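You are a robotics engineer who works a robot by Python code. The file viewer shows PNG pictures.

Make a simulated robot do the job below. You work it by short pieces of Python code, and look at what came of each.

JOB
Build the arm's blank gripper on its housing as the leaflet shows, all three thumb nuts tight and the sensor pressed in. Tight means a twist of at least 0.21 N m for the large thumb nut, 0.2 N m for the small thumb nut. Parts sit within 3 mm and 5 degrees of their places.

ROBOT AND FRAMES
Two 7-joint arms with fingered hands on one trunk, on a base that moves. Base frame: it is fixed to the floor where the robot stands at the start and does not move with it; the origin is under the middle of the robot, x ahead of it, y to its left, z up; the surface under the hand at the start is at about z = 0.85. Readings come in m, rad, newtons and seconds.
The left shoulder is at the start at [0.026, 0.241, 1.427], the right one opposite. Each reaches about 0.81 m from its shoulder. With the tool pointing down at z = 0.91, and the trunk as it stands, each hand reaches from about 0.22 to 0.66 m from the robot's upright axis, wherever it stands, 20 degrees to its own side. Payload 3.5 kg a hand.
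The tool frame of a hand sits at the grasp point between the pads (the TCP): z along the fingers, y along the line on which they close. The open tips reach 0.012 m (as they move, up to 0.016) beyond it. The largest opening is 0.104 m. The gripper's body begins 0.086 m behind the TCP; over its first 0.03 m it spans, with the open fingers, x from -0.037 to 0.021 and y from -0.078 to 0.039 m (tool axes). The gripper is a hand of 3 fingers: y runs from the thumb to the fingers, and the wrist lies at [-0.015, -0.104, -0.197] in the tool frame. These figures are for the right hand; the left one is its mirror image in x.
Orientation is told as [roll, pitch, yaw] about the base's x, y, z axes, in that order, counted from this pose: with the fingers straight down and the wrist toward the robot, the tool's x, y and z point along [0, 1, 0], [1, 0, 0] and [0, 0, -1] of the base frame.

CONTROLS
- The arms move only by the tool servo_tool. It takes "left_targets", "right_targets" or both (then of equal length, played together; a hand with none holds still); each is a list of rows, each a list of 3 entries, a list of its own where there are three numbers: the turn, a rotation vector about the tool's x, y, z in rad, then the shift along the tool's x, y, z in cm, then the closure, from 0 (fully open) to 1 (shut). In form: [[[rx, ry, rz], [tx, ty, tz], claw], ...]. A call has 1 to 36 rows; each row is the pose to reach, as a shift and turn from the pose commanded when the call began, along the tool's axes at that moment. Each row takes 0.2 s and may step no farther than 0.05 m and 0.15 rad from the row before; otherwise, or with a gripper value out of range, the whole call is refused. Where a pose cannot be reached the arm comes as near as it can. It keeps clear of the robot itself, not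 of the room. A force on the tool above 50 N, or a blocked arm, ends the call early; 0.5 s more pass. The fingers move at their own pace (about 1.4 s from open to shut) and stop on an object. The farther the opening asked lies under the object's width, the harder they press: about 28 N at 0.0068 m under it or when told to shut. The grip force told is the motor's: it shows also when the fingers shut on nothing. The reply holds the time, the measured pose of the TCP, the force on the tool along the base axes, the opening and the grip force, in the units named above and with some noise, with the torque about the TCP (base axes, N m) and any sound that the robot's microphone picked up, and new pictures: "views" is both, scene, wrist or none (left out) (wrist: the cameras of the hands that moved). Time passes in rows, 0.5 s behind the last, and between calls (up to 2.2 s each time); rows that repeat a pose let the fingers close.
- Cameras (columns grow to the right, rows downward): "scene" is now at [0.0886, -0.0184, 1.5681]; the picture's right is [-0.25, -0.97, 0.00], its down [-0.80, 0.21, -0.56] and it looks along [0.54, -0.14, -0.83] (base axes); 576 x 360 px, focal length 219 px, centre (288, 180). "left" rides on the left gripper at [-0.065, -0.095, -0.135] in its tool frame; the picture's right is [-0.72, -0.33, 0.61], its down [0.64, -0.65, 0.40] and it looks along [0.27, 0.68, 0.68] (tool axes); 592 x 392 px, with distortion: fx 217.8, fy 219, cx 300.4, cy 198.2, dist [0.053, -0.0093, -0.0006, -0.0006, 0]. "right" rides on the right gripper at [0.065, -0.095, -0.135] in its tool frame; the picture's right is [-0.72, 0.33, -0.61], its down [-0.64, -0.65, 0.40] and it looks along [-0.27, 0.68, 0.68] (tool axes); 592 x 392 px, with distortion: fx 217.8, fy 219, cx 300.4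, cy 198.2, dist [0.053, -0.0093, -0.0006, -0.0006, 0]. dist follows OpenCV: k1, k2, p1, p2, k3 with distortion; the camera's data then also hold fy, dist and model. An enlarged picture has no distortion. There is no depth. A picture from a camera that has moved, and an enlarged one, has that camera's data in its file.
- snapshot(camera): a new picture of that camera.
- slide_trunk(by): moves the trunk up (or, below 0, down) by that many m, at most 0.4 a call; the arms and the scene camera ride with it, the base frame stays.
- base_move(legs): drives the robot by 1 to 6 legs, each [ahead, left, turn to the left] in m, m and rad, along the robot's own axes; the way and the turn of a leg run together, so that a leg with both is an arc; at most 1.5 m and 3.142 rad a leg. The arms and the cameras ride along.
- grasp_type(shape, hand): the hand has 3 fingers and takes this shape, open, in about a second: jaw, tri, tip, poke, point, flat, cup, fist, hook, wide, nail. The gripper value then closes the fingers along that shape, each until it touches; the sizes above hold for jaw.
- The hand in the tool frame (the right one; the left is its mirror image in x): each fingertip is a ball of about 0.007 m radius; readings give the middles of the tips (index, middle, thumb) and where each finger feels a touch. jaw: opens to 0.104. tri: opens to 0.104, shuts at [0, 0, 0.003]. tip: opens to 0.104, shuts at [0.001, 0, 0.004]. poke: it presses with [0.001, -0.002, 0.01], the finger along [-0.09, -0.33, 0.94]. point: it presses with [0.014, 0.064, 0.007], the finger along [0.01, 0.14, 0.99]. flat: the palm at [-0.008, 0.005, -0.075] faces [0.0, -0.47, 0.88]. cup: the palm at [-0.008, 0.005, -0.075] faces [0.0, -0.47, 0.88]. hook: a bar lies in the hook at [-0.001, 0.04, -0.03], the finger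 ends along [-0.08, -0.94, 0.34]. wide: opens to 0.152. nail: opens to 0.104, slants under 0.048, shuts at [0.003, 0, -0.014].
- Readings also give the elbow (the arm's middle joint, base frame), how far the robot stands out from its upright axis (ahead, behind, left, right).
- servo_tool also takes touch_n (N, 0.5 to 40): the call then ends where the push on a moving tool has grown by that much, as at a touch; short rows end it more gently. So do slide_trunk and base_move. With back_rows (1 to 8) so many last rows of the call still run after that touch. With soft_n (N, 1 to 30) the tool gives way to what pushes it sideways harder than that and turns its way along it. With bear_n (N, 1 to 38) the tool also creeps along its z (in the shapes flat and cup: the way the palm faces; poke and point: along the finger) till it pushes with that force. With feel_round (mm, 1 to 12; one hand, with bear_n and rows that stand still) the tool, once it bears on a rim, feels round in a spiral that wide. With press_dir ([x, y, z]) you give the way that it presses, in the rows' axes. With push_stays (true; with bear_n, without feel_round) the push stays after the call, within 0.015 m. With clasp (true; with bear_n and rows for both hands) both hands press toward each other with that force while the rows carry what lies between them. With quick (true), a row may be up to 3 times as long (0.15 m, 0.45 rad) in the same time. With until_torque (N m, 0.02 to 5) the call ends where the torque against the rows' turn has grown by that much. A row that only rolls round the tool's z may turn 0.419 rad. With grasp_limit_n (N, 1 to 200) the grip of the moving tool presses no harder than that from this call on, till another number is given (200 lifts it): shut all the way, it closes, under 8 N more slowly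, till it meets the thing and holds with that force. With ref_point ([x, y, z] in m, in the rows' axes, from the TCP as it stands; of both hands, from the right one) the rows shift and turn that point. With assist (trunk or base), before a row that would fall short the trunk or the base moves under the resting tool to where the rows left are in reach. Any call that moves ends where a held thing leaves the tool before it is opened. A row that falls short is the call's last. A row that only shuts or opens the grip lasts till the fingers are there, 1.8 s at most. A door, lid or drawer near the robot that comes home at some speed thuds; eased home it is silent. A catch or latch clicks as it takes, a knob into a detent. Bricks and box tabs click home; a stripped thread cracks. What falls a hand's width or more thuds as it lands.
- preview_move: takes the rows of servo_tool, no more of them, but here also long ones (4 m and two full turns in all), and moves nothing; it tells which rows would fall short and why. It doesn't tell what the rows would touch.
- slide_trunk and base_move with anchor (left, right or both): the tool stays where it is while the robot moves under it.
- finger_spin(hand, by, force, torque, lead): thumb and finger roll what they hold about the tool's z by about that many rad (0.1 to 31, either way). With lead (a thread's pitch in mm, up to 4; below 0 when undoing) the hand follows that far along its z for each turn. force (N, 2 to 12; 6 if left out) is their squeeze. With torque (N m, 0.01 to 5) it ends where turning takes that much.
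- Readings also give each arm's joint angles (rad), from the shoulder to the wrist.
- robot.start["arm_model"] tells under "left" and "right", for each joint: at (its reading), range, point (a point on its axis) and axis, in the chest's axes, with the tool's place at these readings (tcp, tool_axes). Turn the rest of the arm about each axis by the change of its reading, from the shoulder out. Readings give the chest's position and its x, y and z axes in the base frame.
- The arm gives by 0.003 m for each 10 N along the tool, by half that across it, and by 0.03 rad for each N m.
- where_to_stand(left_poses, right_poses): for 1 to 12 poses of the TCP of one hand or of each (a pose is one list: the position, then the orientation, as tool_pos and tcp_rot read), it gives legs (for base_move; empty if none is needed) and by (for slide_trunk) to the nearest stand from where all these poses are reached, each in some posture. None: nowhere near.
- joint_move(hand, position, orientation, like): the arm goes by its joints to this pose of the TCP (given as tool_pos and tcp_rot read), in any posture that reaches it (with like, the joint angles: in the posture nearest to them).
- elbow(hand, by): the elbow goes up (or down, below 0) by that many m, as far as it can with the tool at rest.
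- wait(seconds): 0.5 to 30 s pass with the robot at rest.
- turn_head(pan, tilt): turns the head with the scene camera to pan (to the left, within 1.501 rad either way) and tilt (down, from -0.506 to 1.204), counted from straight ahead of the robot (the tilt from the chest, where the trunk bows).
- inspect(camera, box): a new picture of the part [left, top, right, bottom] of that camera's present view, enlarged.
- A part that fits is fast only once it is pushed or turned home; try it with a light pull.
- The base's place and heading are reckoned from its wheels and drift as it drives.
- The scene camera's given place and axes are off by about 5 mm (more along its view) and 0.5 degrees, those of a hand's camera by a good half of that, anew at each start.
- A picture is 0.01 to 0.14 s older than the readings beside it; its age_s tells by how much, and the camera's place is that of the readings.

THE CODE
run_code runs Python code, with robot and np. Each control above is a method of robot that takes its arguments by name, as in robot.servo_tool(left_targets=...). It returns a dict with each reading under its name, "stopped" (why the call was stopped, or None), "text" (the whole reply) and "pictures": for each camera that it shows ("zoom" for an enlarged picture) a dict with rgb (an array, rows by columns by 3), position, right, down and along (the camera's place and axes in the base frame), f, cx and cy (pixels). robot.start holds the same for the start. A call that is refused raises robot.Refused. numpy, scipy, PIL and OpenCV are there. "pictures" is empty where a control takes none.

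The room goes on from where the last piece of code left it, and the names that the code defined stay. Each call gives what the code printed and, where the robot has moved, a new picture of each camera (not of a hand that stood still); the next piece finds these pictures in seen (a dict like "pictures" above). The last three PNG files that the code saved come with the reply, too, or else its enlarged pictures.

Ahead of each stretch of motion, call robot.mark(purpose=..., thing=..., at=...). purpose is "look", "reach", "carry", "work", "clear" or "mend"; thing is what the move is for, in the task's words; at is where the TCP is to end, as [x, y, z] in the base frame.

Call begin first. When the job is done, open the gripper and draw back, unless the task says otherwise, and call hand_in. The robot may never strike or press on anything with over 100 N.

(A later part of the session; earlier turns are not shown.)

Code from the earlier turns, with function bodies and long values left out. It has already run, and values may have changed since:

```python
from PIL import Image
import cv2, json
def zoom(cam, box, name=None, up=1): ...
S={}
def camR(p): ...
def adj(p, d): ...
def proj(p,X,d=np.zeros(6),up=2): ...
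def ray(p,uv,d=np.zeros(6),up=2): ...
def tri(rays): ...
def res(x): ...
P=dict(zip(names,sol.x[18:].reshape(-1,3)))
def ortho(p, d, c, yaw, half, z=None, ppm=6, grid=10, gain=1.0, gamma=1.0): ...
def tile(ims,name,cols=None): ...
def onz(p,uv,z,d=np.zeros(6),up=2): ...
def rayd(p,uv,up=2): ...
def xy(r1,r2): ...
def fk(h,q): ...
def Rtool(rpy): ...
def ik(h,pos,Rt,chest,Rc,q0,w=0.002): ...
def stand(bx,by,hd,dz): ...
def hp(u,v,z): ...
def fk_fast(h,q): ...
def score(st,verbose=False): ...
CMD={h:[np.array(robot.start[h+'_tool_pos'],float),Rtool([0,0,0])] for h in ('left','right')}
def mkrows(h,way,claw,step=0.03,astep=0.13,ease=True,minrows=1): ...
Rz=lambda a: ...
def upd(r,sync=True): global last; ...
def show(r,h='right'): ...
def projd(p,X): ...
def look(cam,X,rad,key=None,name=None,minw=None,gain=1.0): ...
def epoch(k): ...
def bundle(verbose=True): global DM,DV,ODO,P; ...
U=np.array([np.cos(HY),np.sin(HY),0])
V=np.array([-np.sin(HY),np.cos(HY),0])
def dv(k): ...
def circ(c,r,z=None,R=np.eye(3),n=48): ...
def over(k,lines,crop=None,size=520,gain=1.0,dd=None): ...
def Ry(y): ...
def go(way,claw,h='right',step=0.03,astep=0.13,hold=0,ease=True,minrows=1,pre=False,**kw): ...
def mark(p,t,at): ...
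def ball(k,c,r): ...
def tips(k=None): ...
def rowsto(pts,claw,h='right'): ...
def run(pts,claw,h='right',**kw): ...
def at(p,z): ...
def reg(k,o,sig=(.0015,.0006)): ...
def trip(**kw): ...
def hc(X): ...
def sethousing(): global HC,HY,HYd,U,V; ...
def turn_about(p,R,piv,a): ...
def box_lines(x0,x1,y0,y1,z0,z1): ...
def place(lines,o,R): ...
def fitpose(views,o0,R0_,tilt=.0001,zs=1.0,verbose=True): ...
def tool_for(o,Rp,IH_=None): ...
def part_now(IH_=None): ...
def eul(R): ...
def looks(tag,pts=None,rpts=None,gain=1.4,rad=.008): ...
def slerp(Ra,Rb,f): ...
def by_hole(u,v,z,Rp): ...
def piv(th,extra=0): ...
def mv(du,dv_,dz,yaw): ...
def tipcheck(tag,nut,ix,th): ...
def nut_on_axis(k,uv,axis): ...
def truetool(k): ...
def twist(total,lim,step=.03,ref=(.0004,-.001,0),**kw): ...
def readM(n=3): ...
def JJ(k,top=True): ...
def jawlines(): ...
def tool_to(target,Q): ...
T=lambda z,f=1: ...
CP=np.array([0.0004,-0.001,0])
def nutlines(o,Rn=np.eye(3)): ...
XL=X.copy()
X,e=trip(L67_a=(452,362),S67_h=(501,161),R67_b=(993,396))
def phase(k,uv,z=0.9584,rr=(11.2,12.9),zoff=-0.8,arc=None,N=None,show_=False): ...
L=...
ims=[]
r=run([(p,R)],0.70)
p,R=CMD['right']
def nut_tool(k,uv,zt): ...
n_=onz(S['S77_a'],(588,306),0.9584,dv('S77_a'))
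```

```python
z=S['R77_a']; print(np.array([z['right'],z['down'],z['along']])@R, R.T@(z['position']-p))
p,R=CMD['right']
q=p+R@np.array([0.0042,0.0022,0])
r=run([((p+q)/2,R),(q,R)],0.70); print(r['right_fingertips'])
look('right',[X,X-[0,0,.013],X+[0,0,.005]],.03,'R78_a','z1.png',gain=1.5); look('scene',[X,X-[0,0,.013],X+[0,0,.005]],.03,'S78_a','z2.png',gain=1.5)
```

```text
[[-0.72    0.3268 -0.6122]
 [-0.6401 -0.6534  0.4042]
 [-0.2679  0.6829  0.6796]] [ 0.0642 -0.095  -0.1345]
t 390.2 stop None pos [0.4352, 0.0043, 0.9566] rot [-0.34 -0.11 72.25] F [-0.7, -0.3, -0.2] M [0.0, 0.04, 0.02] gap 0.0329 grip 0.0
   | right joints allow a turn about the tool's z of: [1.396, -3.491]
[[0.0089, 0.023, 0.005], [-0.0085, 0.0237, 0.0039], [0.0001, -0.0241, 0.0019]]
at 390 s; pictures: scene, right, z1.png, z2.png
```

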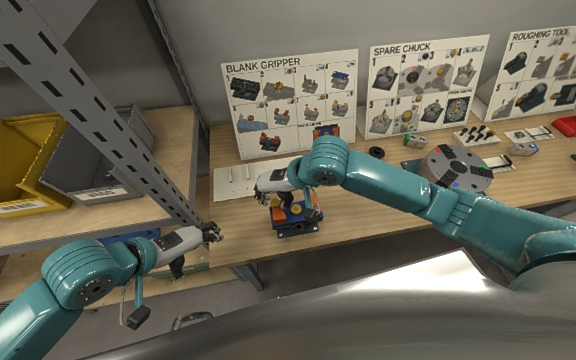

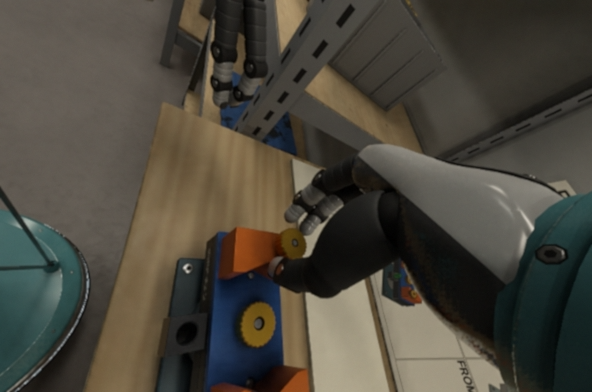

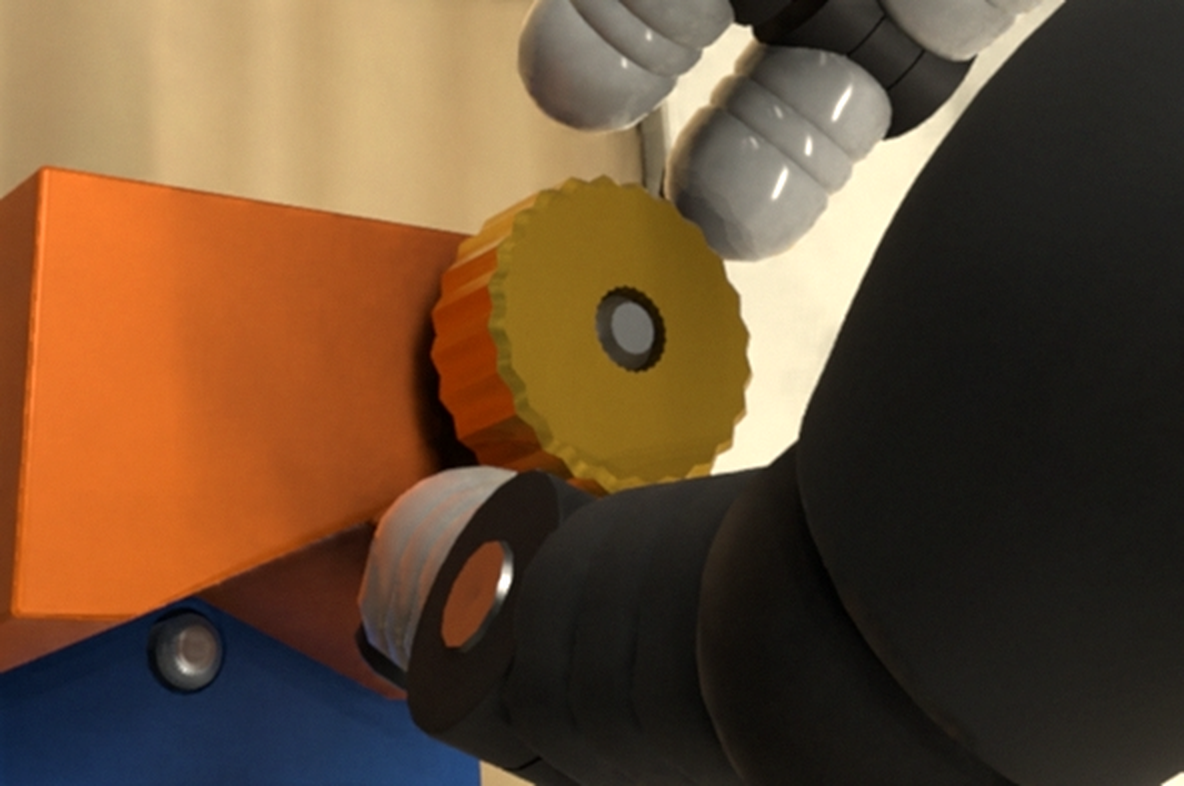

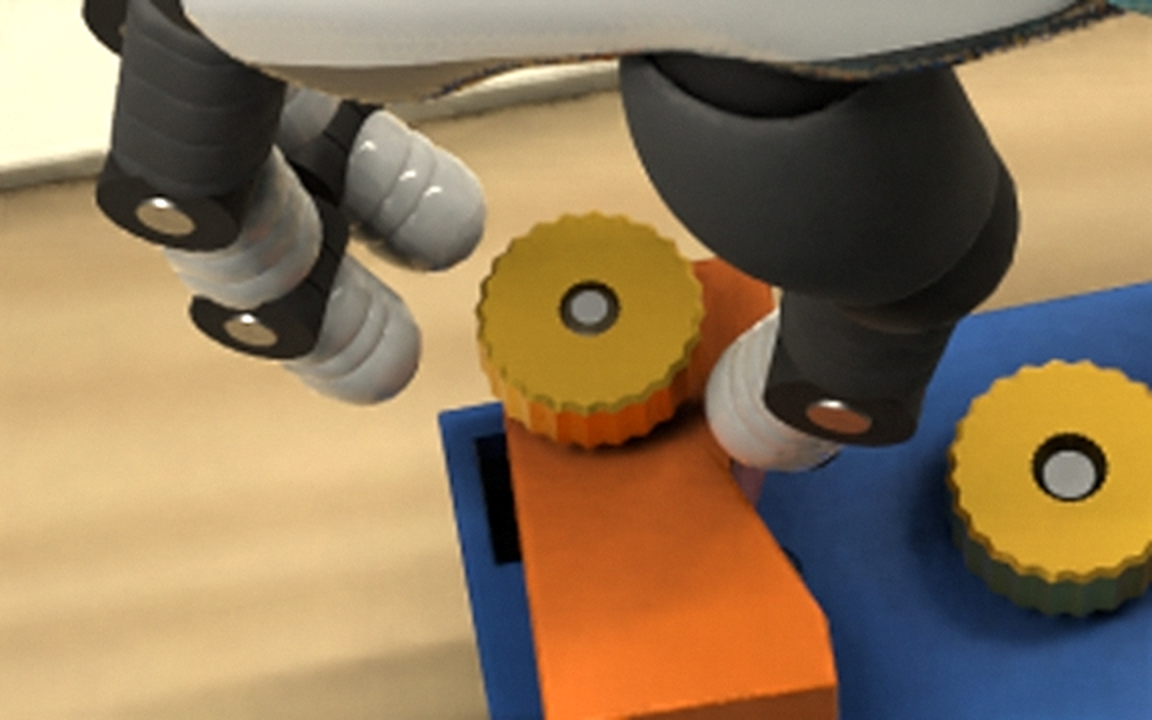

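```python
DV['S78']=dv('S67_h')
p,R=CMD['right']
r=run([(p,R)]*7,1.0,grasp_limit_n=28); print(r['right_fingertips'])
def cc3(T):
    T=np.array(T)[:,:2]; A=2*(T[1:]-T[0]); b=(T[1:]**2).sum(1)-(T[0]**2).sum(); return np.linalg.solve(A,b)
ok=all(t is not None for t in r['right_touch'])
if ok:
    c=cc3(r['right_fingertips']); print('centre',c*1000)
    r=twist(0.60,0.29,step=.05,ref=(-0.001,-0.001,0)); readM(1)
look('right',[X,X-[0,0,.013],X+[0,0,.005]],.03,'R79_a','z1.png',gain=1.5); look('scene',[X,X-[0,0,.013],X+[0,0,.005]],.03,'S79_a','z2.png',gain=1.5); look('left',[X,X-[0,0,.013],X+[0,0,.005]],.03,'L79_a','z3.png',gain=1.5)
```

```text
t 392.5 stop None pos [0.4317, 0.0052, 0.9557] rot [-0.23  0.11 72.65] F [-3.6, 0.2, 0.3] M [0.01, -0.04, 0.22] gap 0.0103 grip 28.3
   | right_touch: [[0.0028, 0.0054, 0.0052], [-0.0157, 0.0102, 0.0044], [-0.0001, -0.0095, 0.0018]]
   | right joints allow a turn about the tool's z of: [1.396, -3.491]
[[0.0067, 0.005, 0.0012], [-0.0164, 0.012, 0.0032], [0.001, -0.0108, 0.0017]]
centre [-7.1067  1.0527]
t 395.2 stop None pos [0.4331, 0.0076, 0.9584] rot [ 0.17 -0.34 38.73] F [-5.2, 5.0, -0.2] M [0.13, -0.06, 0.29] gap 0.0078 grip 27.5
   | right_touch: [[0.0048, 0.004, 0.006], [-0.0077, 0.0136, 0.0052], [-0.0025, -0.0091, 0.0016]]
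   | right joints allow a turn about the tool's z of: [0.873, -4.189]
[[0.0077, 0.001, 0.001], [-0.0085, 0.0166, 0.0053], [-0.0022, -0.0107, 0.0018]]
Mz [0.29, 0.12] 0.205 [-5.1, 5.23, 0.05] [[0.0038, 0.006, -0.0002], [-0.0083, 0.0126, 0.0041], [0.0026, -0.0049, 0.0001]]
at 396 s; pictures: scene, right, z1.png, z2.png, z3.png
```

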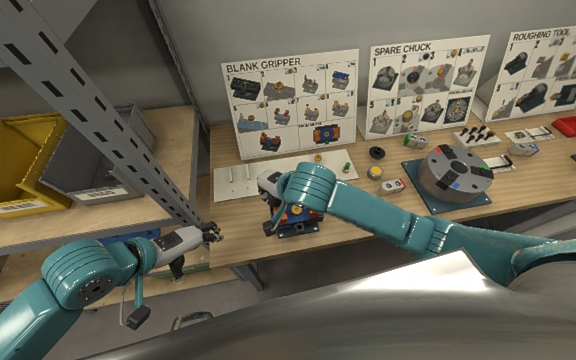

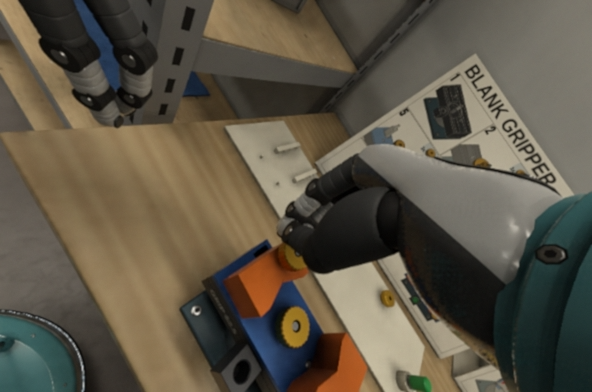

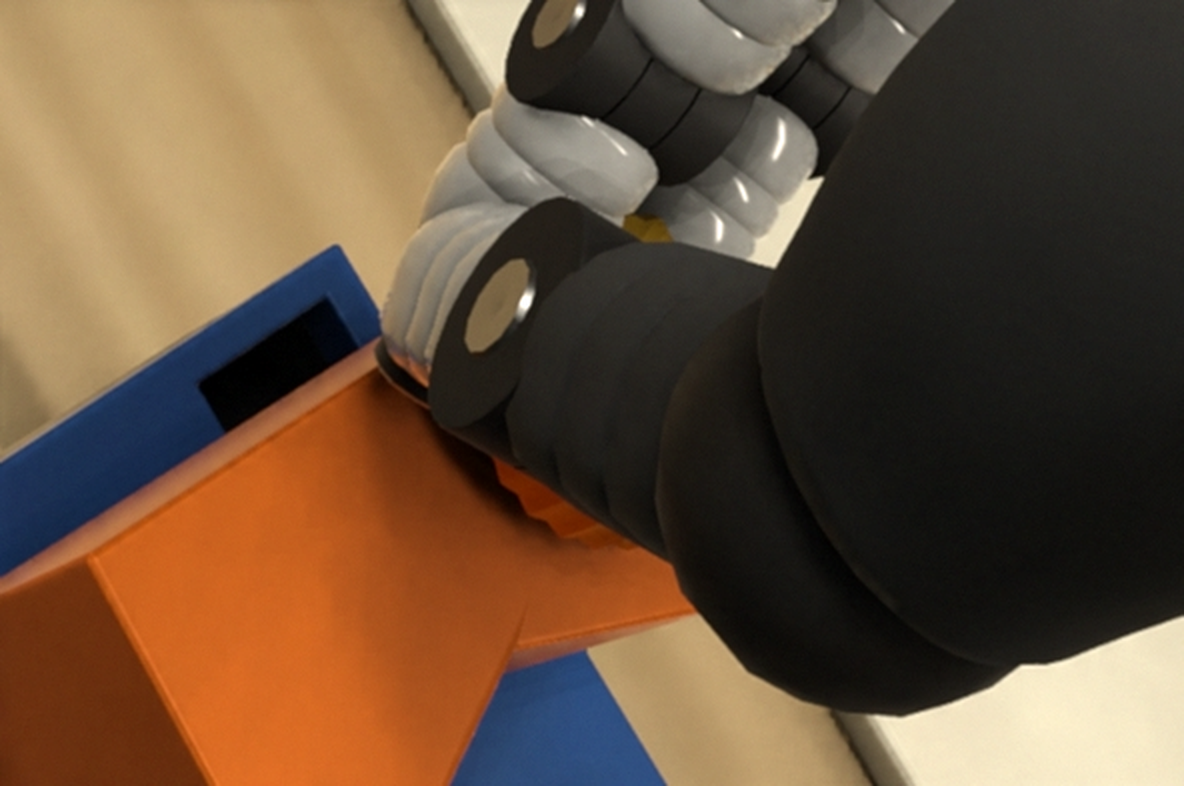

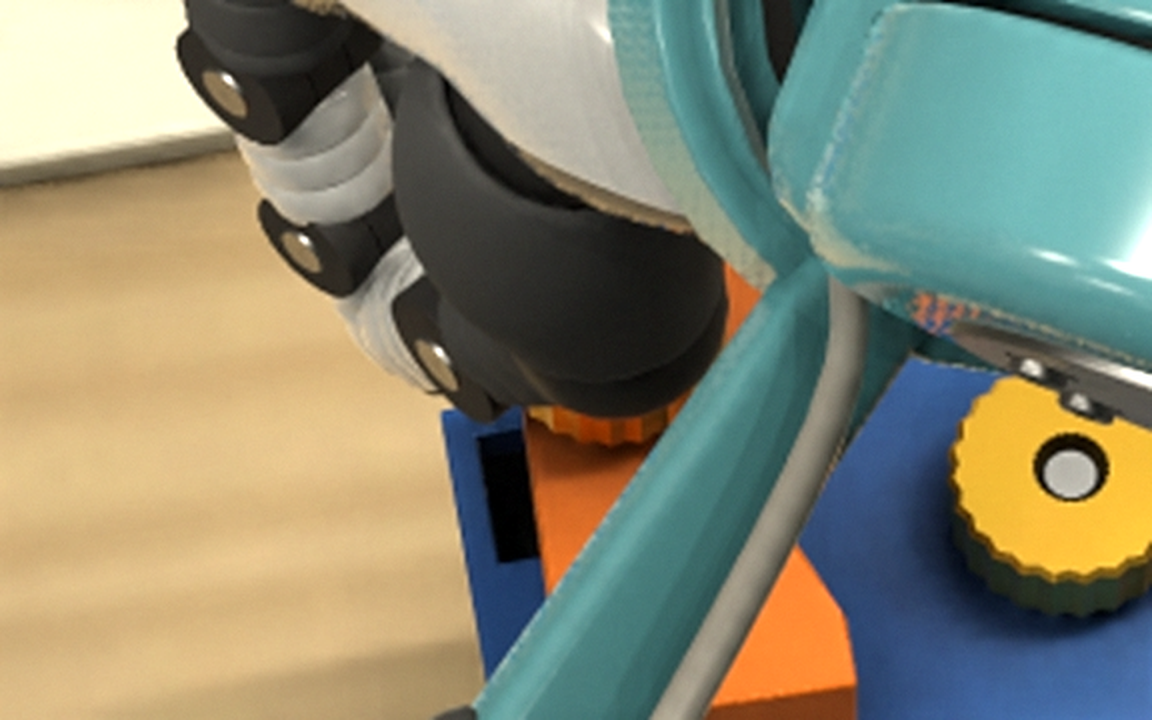

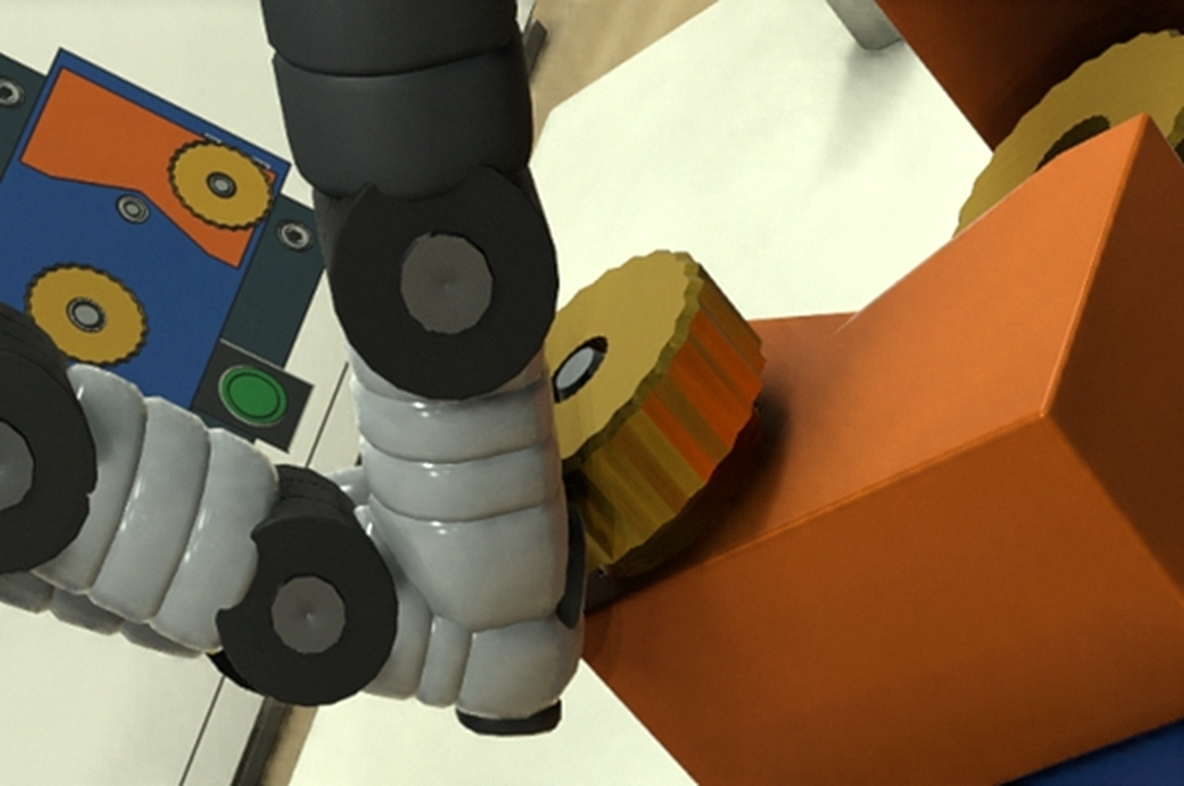

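```python
p,R=CMD['right']
mark('mend','small thumb nut (left)',at(X,0.982))
r=run([(p,R)],0.60); print(r['right_fingertips'])
look('left',[X,X-[0,0,.013],X+[0,0,.005]],.03,'L80_a','z1.png',gain=1.5)
p,R=CMD['right']
Xn=hp(15.5,50,0.9584)
Rh=Ry(121); th=at(Xn,0.981)-Rh@CP+np.array([0.002,-0.001,0])
way=[(p+[0,0,0.014],Ry(44)),(at((p+th)/2,0.981),Ry(80)),(th,Rh)]
r=go(way,0.60,pre=True)
r=upd(robot.grasp_type(shape='tip',hand='right')); show(r); print(r['right_fingertips'])
look('right',[P['JLB'],P['JLA'],P['sock'],P['stud'],P['cvNL'],XL],.012,'R81_b','z1.png',gain=1.4)
look('scene',[P['PL'],P['PR'],P['sock'],P['FR'],P['NL'],P['PL']+U*.015,P['PR']+U*.045-V*.012],.010,'S81_h','z2.png',gain=1.4)
look('scene',[X,X-[0,0,.013],X+[0,0,.005]],.03,'S81_a','z3.png',gain=1.5)
look('left',[XL,XL+[0,0,.03],P['cvNL']],.03,'L81_a')
```

```text
t 398.9 stop None pos [0.4359, 0.0097, 0.9577] rot [ 0.29 -0.63 38.04] F [-0.1, 0.2, 0.2] M [-0.07, 0.01, 0.01] gap 0.043 grip 0.1
   | right joints allow a turn about the tool's z of: [0.873, -4.014]
[[0.0091, 0.0266, 0.0042], [-0.0081, 0.028, 0.0044], [0.0001, -0.0279, 0.0029]]
t 401.8 stop None pos [0.4371, -0.003, 0.9805] rot [  0.34   0.4  121.07] F [0.0, 0.9, -0.6] M [0.02, 0.01, 0.01] gap 0.0428 grip 0.0
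   | right joints allow a turn about the tool's z of: [2.094, -2.618]
t 402.7 stop None pos [0.437, -0.003, 0.9805] rot [  0.34   0.4  120.95] F [0.0, -0.3, 0.4] M [-0.02, 0.03, 0.01] gap 0.0981 grip 0.1
[[-0.0003, 0.0569, 0.0031], [-0.0091, -0.0042, -0.044], [0.0002, -0.0591, 0.0016]]
at 403 s; pictures: scene, right, z1.png, z2.png, z3.png
```

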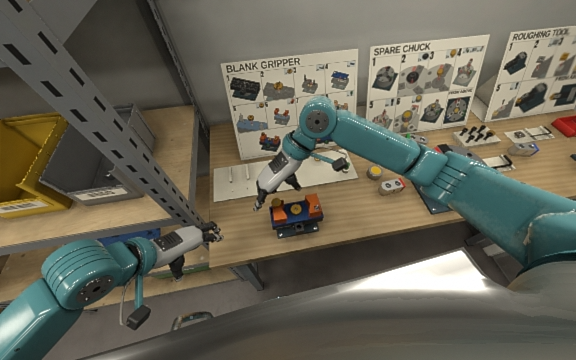

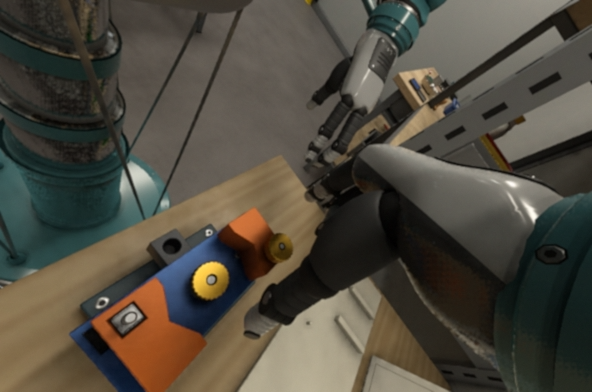

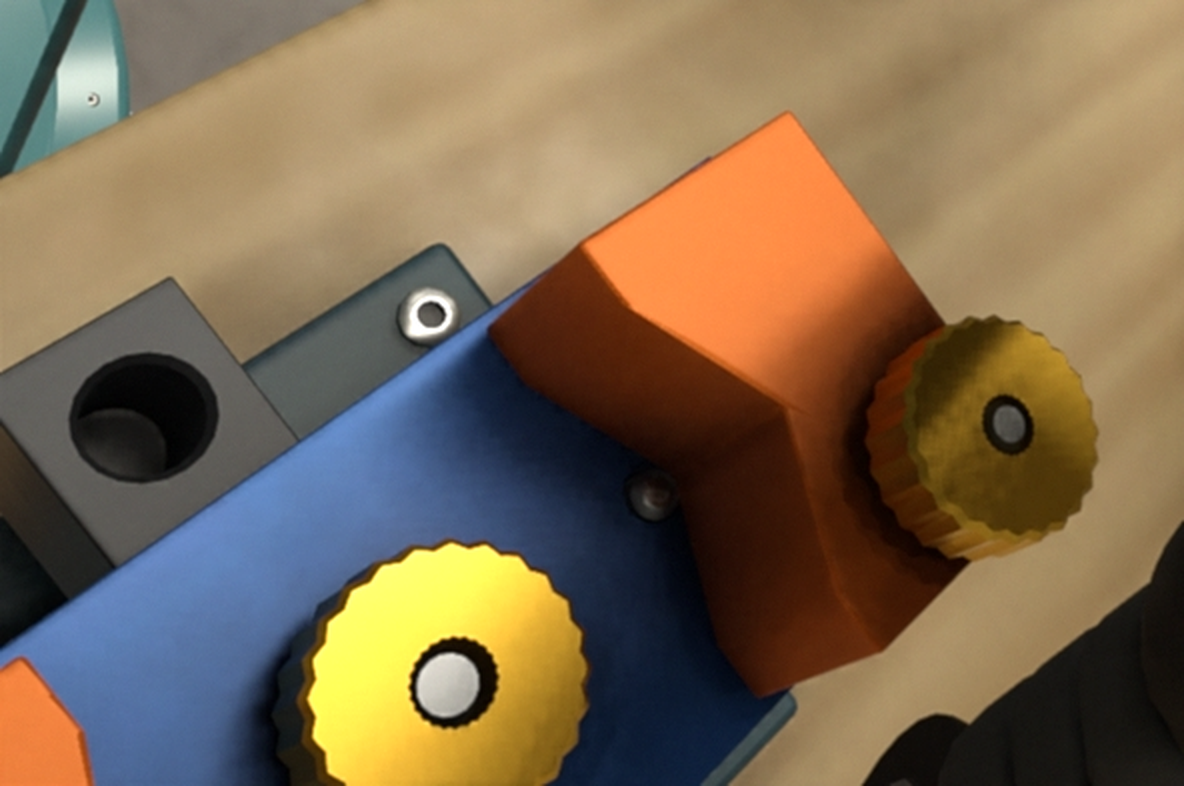

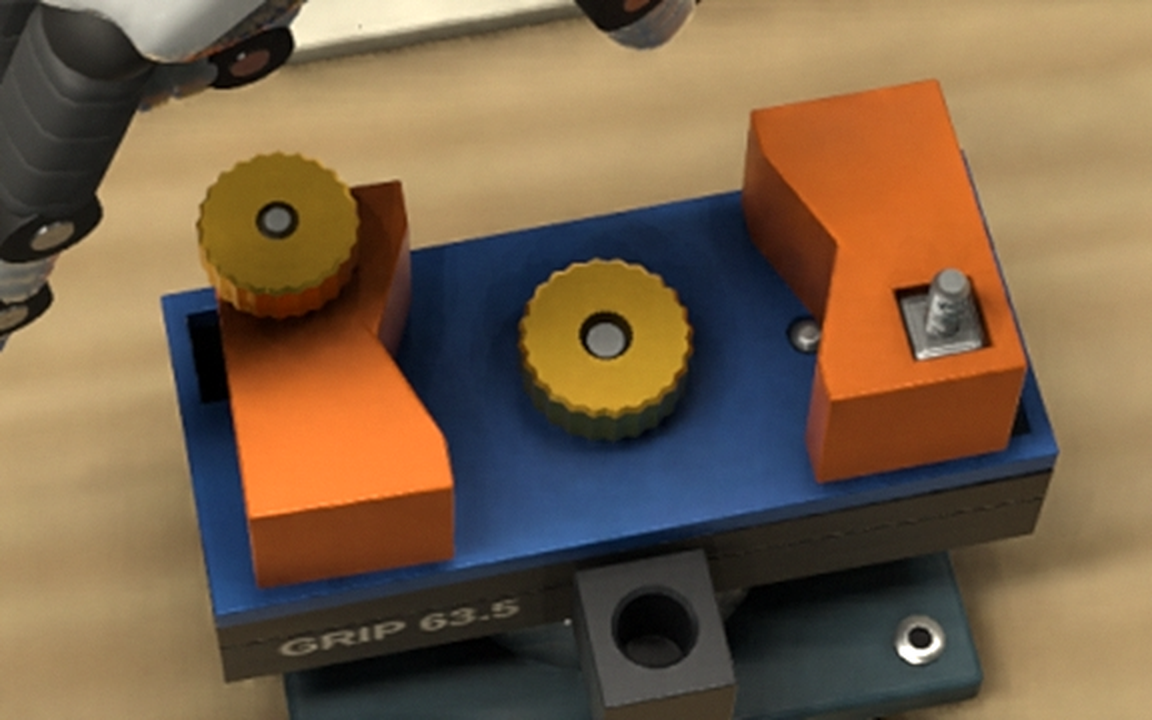

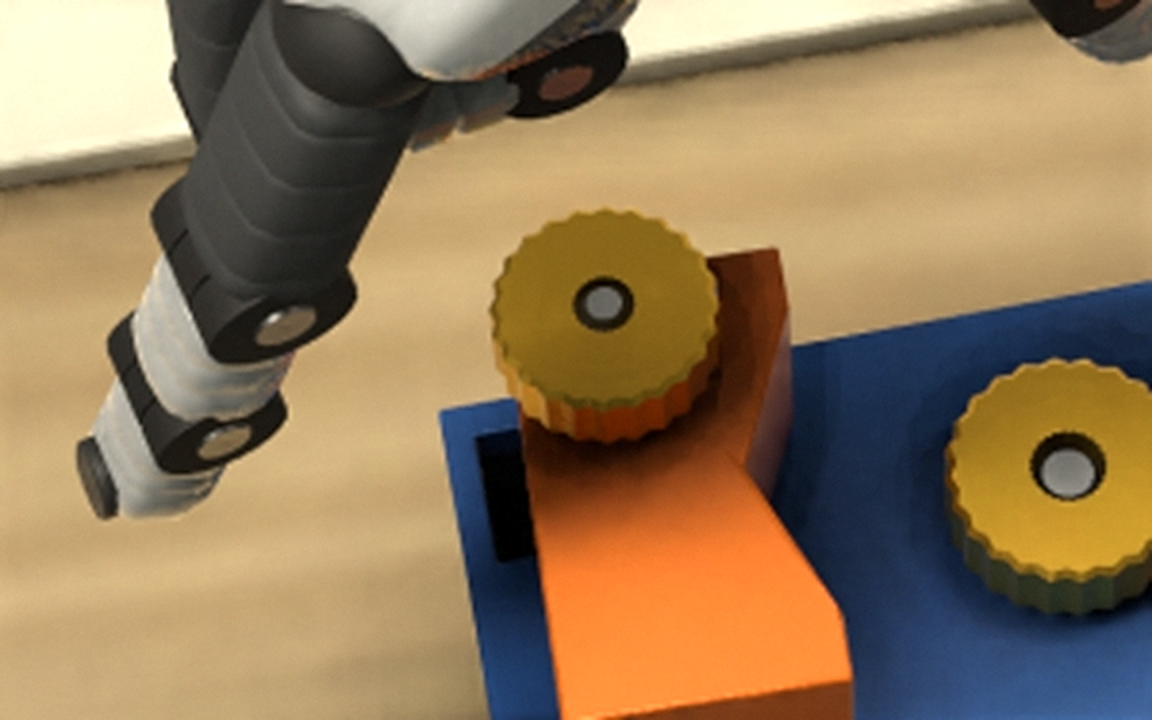

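```python
reg('S81_h',dict(scrR=(919,640),stud=(604,340),sock=(655,626),cvFL=(161,297),cvNL=(214,612)))
def toothphase(k,uv,z=0.9584,rng=None):
    im=phase(k,uv,z).astype(float); rs=np.arange(9.0,14.5,0.05); a=np.arange(0,360,0.5)
    band=im[(rs>11.6)&(rs<12.9)].mean(0)[:,2]   # blue: low on brass, high on wood
    out=[]
    for lo,hi in rng:
        m=((a-lo)%360)<(hi-lo); s=band[m]-band[m].mean(); c=(s*np.exp(-1j*24*np.radians(a[m]))).sum(); out.append((round((-np.degrees(np.angle(c))/24)%15,1),round(abs(c)/m.sum(),1)))
    return out
for k,uv in [('S64_a',(611,304)),('S68_a',(608,292)),('S73_a',(599,303)),('S75_a',(602,305)),('S76_a',(594,307)),('S77_a',(588,306)),('S78_a',(589,307)),('S81_a',(604,303))]: print(k,toothphase(k,uv,rng=[(-45,0),(0,45)]))
DV['S81']=dv('S81_h')
X=onz(S['S81_h'],(277,220),0.9584,dv('S81_h')); print('nut',hc(X),'PR',hc(onz(S['S81_h'],(952,281),0.9583,dv('S81_h'))))
P['nL']=X
reg('R81_b',dict(scrL=(429,316),sock=(144,417),stud=(448,685),pinL=(653,494),nL=(1008,424)),sig=(.003,.002))
p,R=CMD['right']; pt,Rt=truetool('R81_b'); print('true-reading',(pt-p)*1000, Rt.T@(X-pt)*1000)
```

```text
S81_h e [ 0.0001  0.0004  0.0004  0.0001  0.0001 -0.0001] res [1.2 1.1 1.  4.7 2.1]
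S64_a [(np.float64(10.1), np.float64(0.4)), (np.float64(1.1), np.float64(4.4))]
S68_a [(np.float64(5.3), np.float64(5.5)), (np.float64(6.0), np.float64(5.7))]
S73_a [(np.float64(6.8), np.float64(5.6)), (np.float64(7.1), np.float64(6.2))]
S75_a [(np.float64(11.6), np.float64(6.6)), (np.float64(12.4), np.float64(3.7))]
S76_a [(np.float64(9.2), np.float64(5.3)), (np.float64(4.0), np.float64(1.2))]
S77_a [(np.float64(9.3), np.float64(5.4)), (np.float64(9.5), np.float64(5.5))]
S78_a [(np.float64(9.0), np.float64(5.7)), (np.float64(9.4), np.float64(5.8))]
S81_a [(np.float64(11.2), np.float64(6.3)), (np.float64(11.5), np.float64(5.4))]
nut [ 15.42  50.07 958.4 ] PR [-15.14 -50.68 958.3 ]
R81_b e [ 0.0024  0.0038  0.0037 -0.0003 -0.0013  0.0008] res [0.6 0.3 0.8 2.6 1.8]
true-reading [-1.5532  1.1822  0.2407] [-1.7931  2.1376 22.3251]
at 403 s; pictures: none, as the robot has not moved
```

```python
Rg=Ry(121)
tg=at(X,0.9578)-Rg@np.array([0,-0.0008,0])-(pt-p); print((tg-p)*1000)
zs=np.r_[np.linspace(p[2]-0.001,tg[2]+0.003,7),tg[2]+0.001,tg[2],tg[2]]
pts=[(at(p+(tg-p)*min(1,(i+1)/3),z),Rg) for i,z in enumerate(zs)]
r=run(pts,0.69,touch_n=3); print(r['right_fingertips'])
looks(82,[X,X-[0,0,.013],X+[0,0,.005]],gain=1.5,rad=.028)
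```

```text
[ -0.0746   3.3267 -22.9407]
t 405.0 stop None pos [0.437, -0.0013, 0.9576] rot [  0.11   0.   120.89] F [0.2, -0.2, 0.5] M [0.0, 0.0, -0.01] gap 0.0334 grip 0.1
   | right joints allow a turn about the tool's z of: [2.269, -2.618]
[[-0.0003, 0.0236, 0.0041], [-0.0088, -0.004, -0.0465], [-0.0003, -0.0235, 0.0027]]
at 405 s; pictures: scene, right, z1.png, z2.png, z3.png
```

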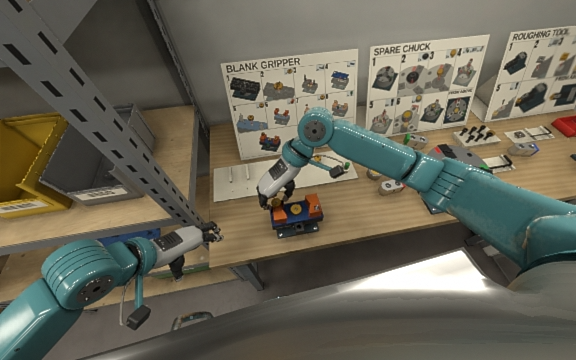

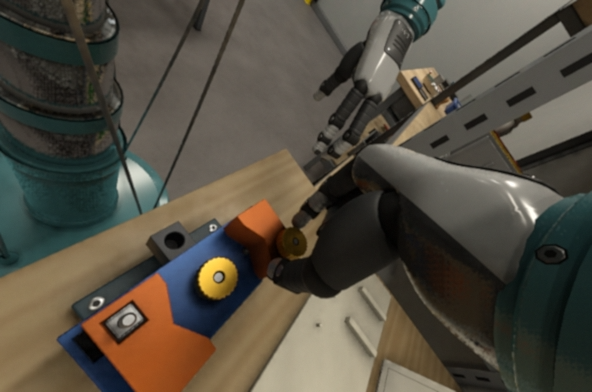

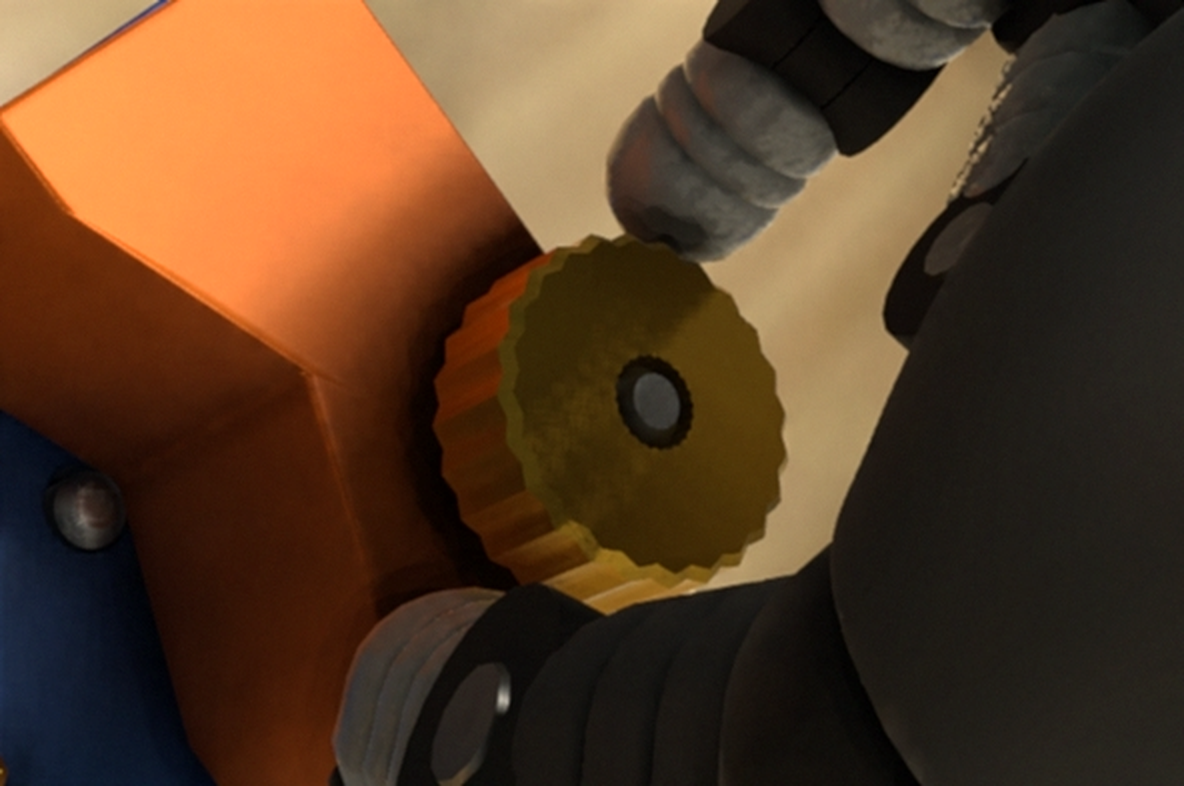

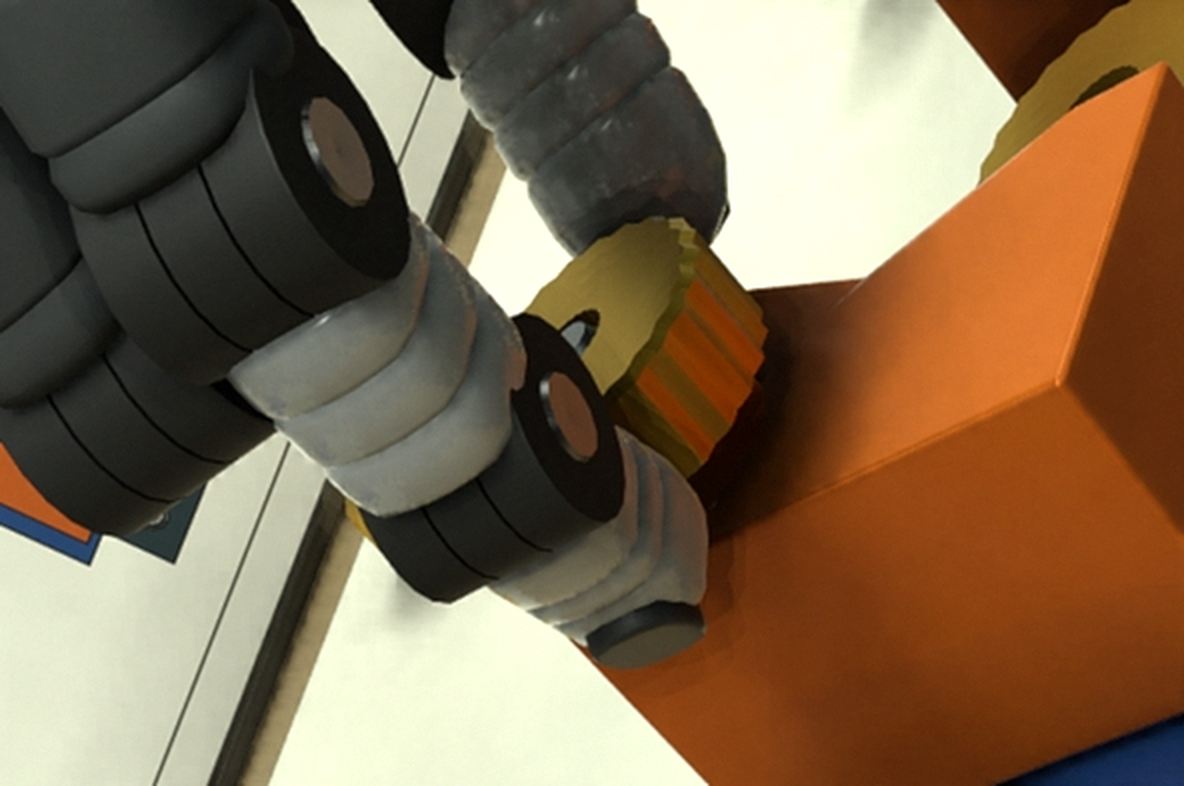

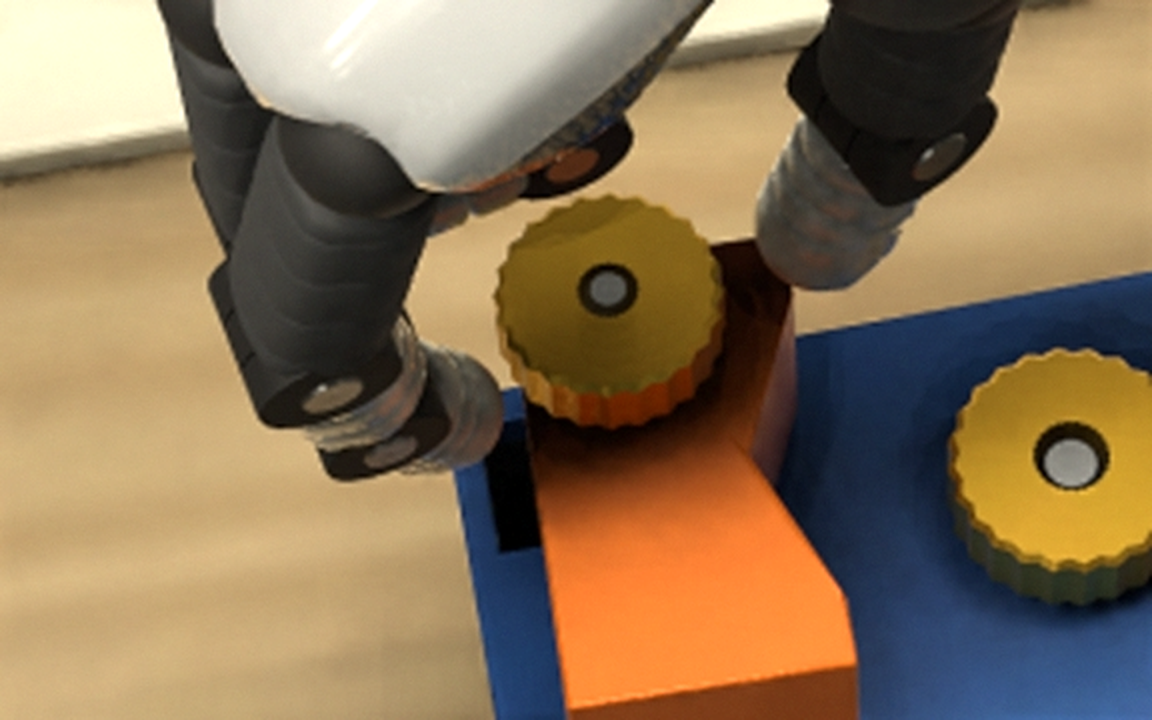

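```python
st=robot.start; Rs=Rtool(st['right_tcp_rot']); c0=st['pictures']['right']
Mc=np.array([c0['right'],c0['down'],c0['along']])@Rs; mp=Rs.T@(np.array(c0['position'])-np.array(st['right_tool_pos']))
print(Mc,mp)
def nut_tool(k,uv,zt):
    z=S[k]; A=np.array([z['right'],z['down'],z['along']]); Rr=np.linalg.solve(A,Mc); pp=np.array(z['position'])-Rr@mp
    c,v=ray(z,uv,DM[2],2); c=Rr.T@(c-pp); v=Rr.T@v; return (c+v*(zt/1000-c[2])/v[2])*1000
for zt in (-1,0,1):
    print(zt,*[k+str(nut_tool(k,uv,zt).round(1)[:2]) for k,uv in [('R59_a',(618,350)),('R60_a',(608,360)),('R61_a',(728,316)),('R64_a',(625,383)),('R73_a',(648,373)),('R74_a',(639,366)),('R75_a',(607,331)),('R78_a',(632,328)),('R82_a',(656,401))]])
DV['S82']=dv('S81_h'); p,R=CMD['right']
n_=onz(S['S82_a'],(608,289),0.9584,dv('S82_a')); print(hc(n_))
for uv in [(447,407),(816,229)]: print(np.round(R.T@(onz(S['S82_a'],uv,0.9543,dv('S82_a'))-n_)*1000,1))
DV['L82']=dv('L67_a')
Y,e=trip(S82_a=(816,229),L82_a=(640,170)); N_,e2=trip(S82_a=(608,289),L82_a=(578,335)); print('thumb',np.round(R.T@(Y-N_)*1000,1),e,e2)
```

```text
[[-0.7179  0.3285 -0.6137]
 [-0.6425 -0.6522  0.4025]
 [-0.268   0.6832  0.6793]] [ 0.0645 -0.0962 -0.1347]
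-1 R59_a[ 0.8 -1.4] R60_a[ 0.9 -3.7] R61_a[ 0.7 -4.4] R64_a[ 1.1 -4.2] R73_a[-0.6 -1.5] R74_a[ 0.6 -2.5] R75_a[ 1.6 -2.1] R78_a[-1.8 -3.3] R82_a[-2.  -1.7]
0 R59_a[ 0.3 -0.7] R60_a[ 0.4 -3. ] R61_a[ 0.2 -3.7] R64_a[ 0.7 -3.5] R73_a[-1.1 -0.8] R74_a[ 0.2 -1.8] R75_a[ 1.2 -1.4] R78_a[-2.3 -2.6] R82_a[-2.4 -1. ]
1 R59_a[-0.2  0. ] R60_a[-0.  -2.3] R61_a[-0.3 -3. ] R64_a[ 0.2 -2.8] R73_a[-1.6 -0.1] R74_a[-0.3 -1.1] R75_a[ 0.7 -0.6] R78_a[-2.8 -1.9] R82_a[-2.9 -0.3]
[ 15.91  49.59 958.4 ]
[ 2.6 21.4  4.1]
[  2.4 -24.8   4.1]
thumb [  2.5 -24.5   3. ] [2.3, 3.2] [5.3, 7.6]
at 405 s; pictures: none, as the robot has not moved
```

```python
p,R=CMD['right']
q=p+R@np.array([-0.0024,0.0022,0])
r=run([((p+q)/2,R),(q,R),(q,R)],0.69); print(r['right_fingertips'])
look('right',[X,X-[0,0,.013],X+[0,0,.005]],.028,'R83_a','z1.png',gain=1.5); look('scene',[X,X-[0,0,.013],X+[0,0,.005]],.028,'S83_a','z2.png',gain=1.5)
```

```text
t 405.7 stop None pos [0.4364, 0.0029, 0.9566] rot [  0.11   0.   120.89] F [0.7, 0.1, -0.6] M [0.0, 0.01, -0.01] gap 0.0334 grip 0.0
   | right joints allow a turn about the tool's z of: [2.269, -2.618]
[[-0.0003, 0.0236, 0.0041], [-0.0088, -0.004, -0.0465], [-0.0003, -0.0235, 0.0027]]
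at 406 s; pictures: scene, right, z1.png, z2.png
```

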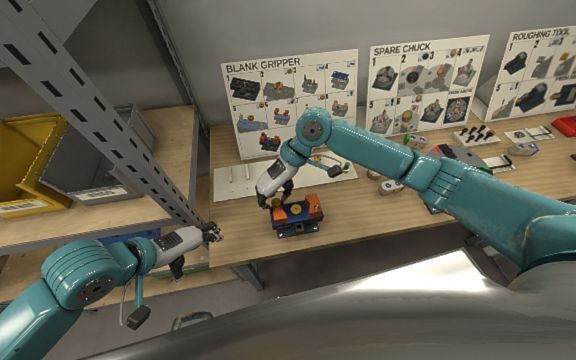

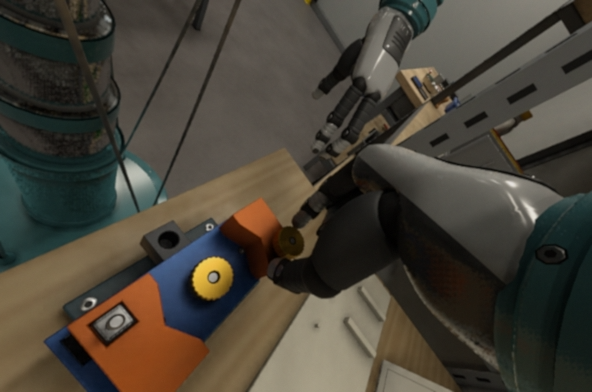

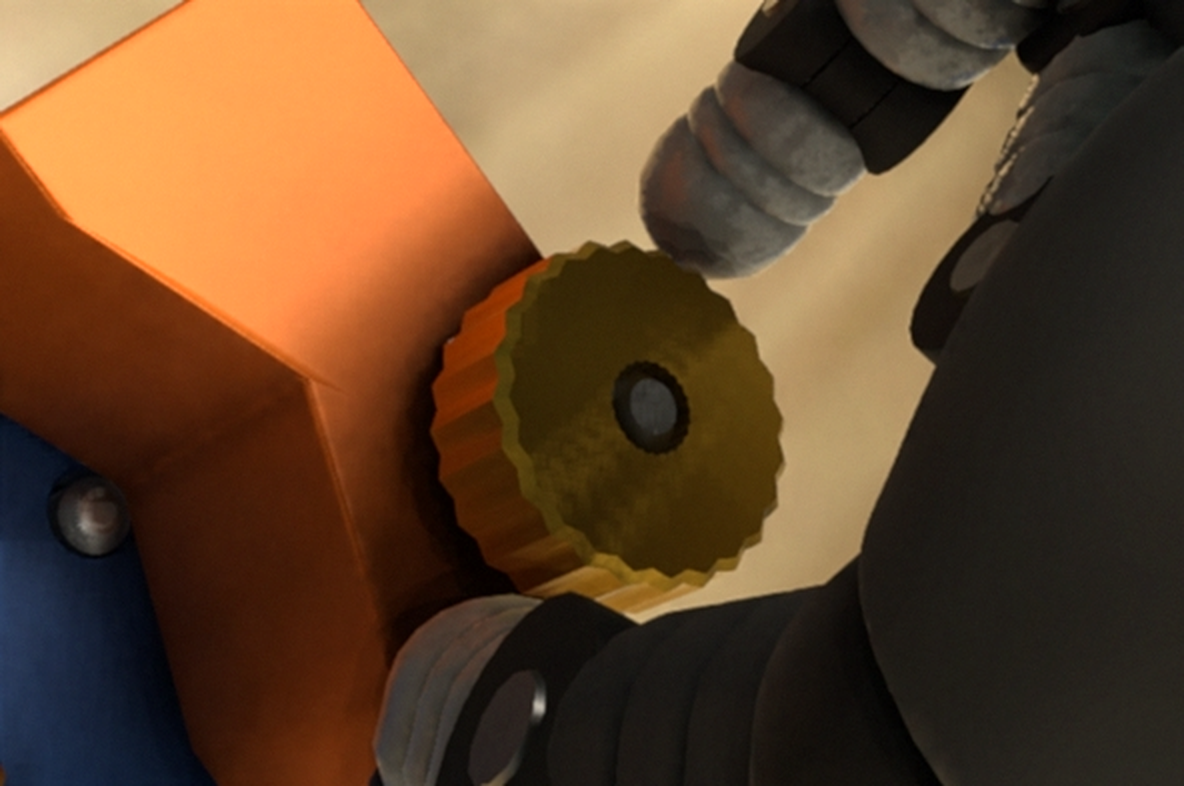

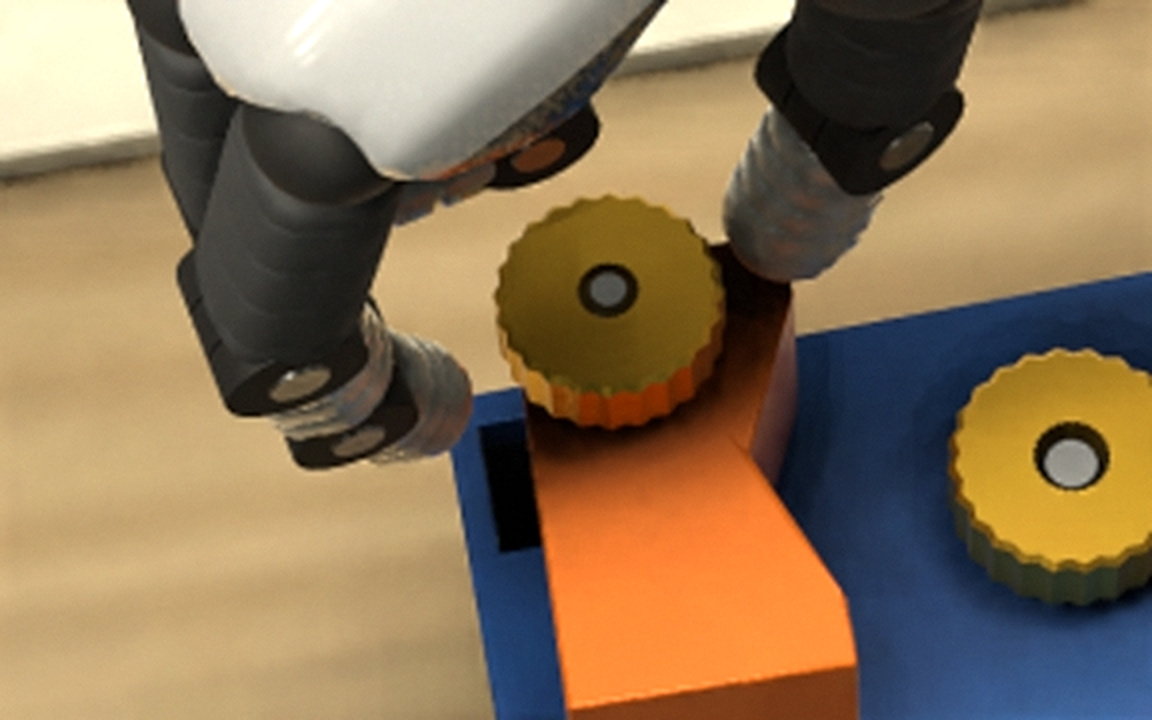

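```python
DV['S83']=dv('S81_h'); p,R=CMD['right']
print(nut_tool('R83_a',(652,407),0).round(1))
for uv in [(415,398),(784,220)]: print(np.round(R.T@(onz(S['S83_a'],uv,0.9543,dv('S83_a'))-n_)*1000,1))
mark('work','small thumb nut (left)',p)
r=run([(p,R)]*2,1.0,grasp_limit_n=24); print(r['right_fingertips'])
T=np.array(r['right_fingertips']); Fl=np.linalg.norm(r['right_force'][:2])
if r['right_gripper_force']>18 and T[0,1]-T[2,1]>0.030 and Fl<4:
    r=twist(0.60,0.28,step=.05,ref=(0.0,-0.001,0))
look('right',[X,X-[0,0,.013],X+[0,0,.005]],.028,'R84_a','z1.png',gain=1.5); look('scene',[X,X-[0,0,.013],X+[0,0,.005]],.028,'S84_a','z2.png',gain=1.5)
```

```text
[ 0.4 -2.5  0. ]
[-0.2 24.1  4.1]
[ -0.4 -22.1   4.1]
t 407.4 stop None pos [0.4361, 0.003, 0.957] rot [  0.11   0.11 120.89] F [0.4, 0.2, -0.3] M [-0.01, -0.05, 0.05] gap 0.0185 grip 18.6
   | right_touch: [[0.0004, 0.011, 0.0036], -, [0.0008, -0.014, 0.0035]]
   | right joints allow a turn about the tool's z of: [2.269, -2.618]
[[0.0004, 0.0142, 0.0034], [-0.0098, -0.0024, -0.0552], [-0.0002, -0.0174, 0.002]]
t 410.6 stop None pos [0.4425, 0.0031, 0.9569] rot [-0.17 -0.06 86.75] F [5.7, 1.6, 0.1] M [0.07, -0.02, 0.17] gap 0.0163 grip 23.9
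   | right_touch: [[0.0009, 0.009, 0.0036], -, [-0.0003, -0.013, 0.0024]]
   | right joints allow a turn about the tool's z of: [1.745, -3.316]
[[0.0002, 0.0129, 0.0033], [-0.0089, -0.0023, -0.0591], [-0.0028, -0.0157, 0.0019]]
at 411 s; pictures: scene, right, z1.png, z2.png
```

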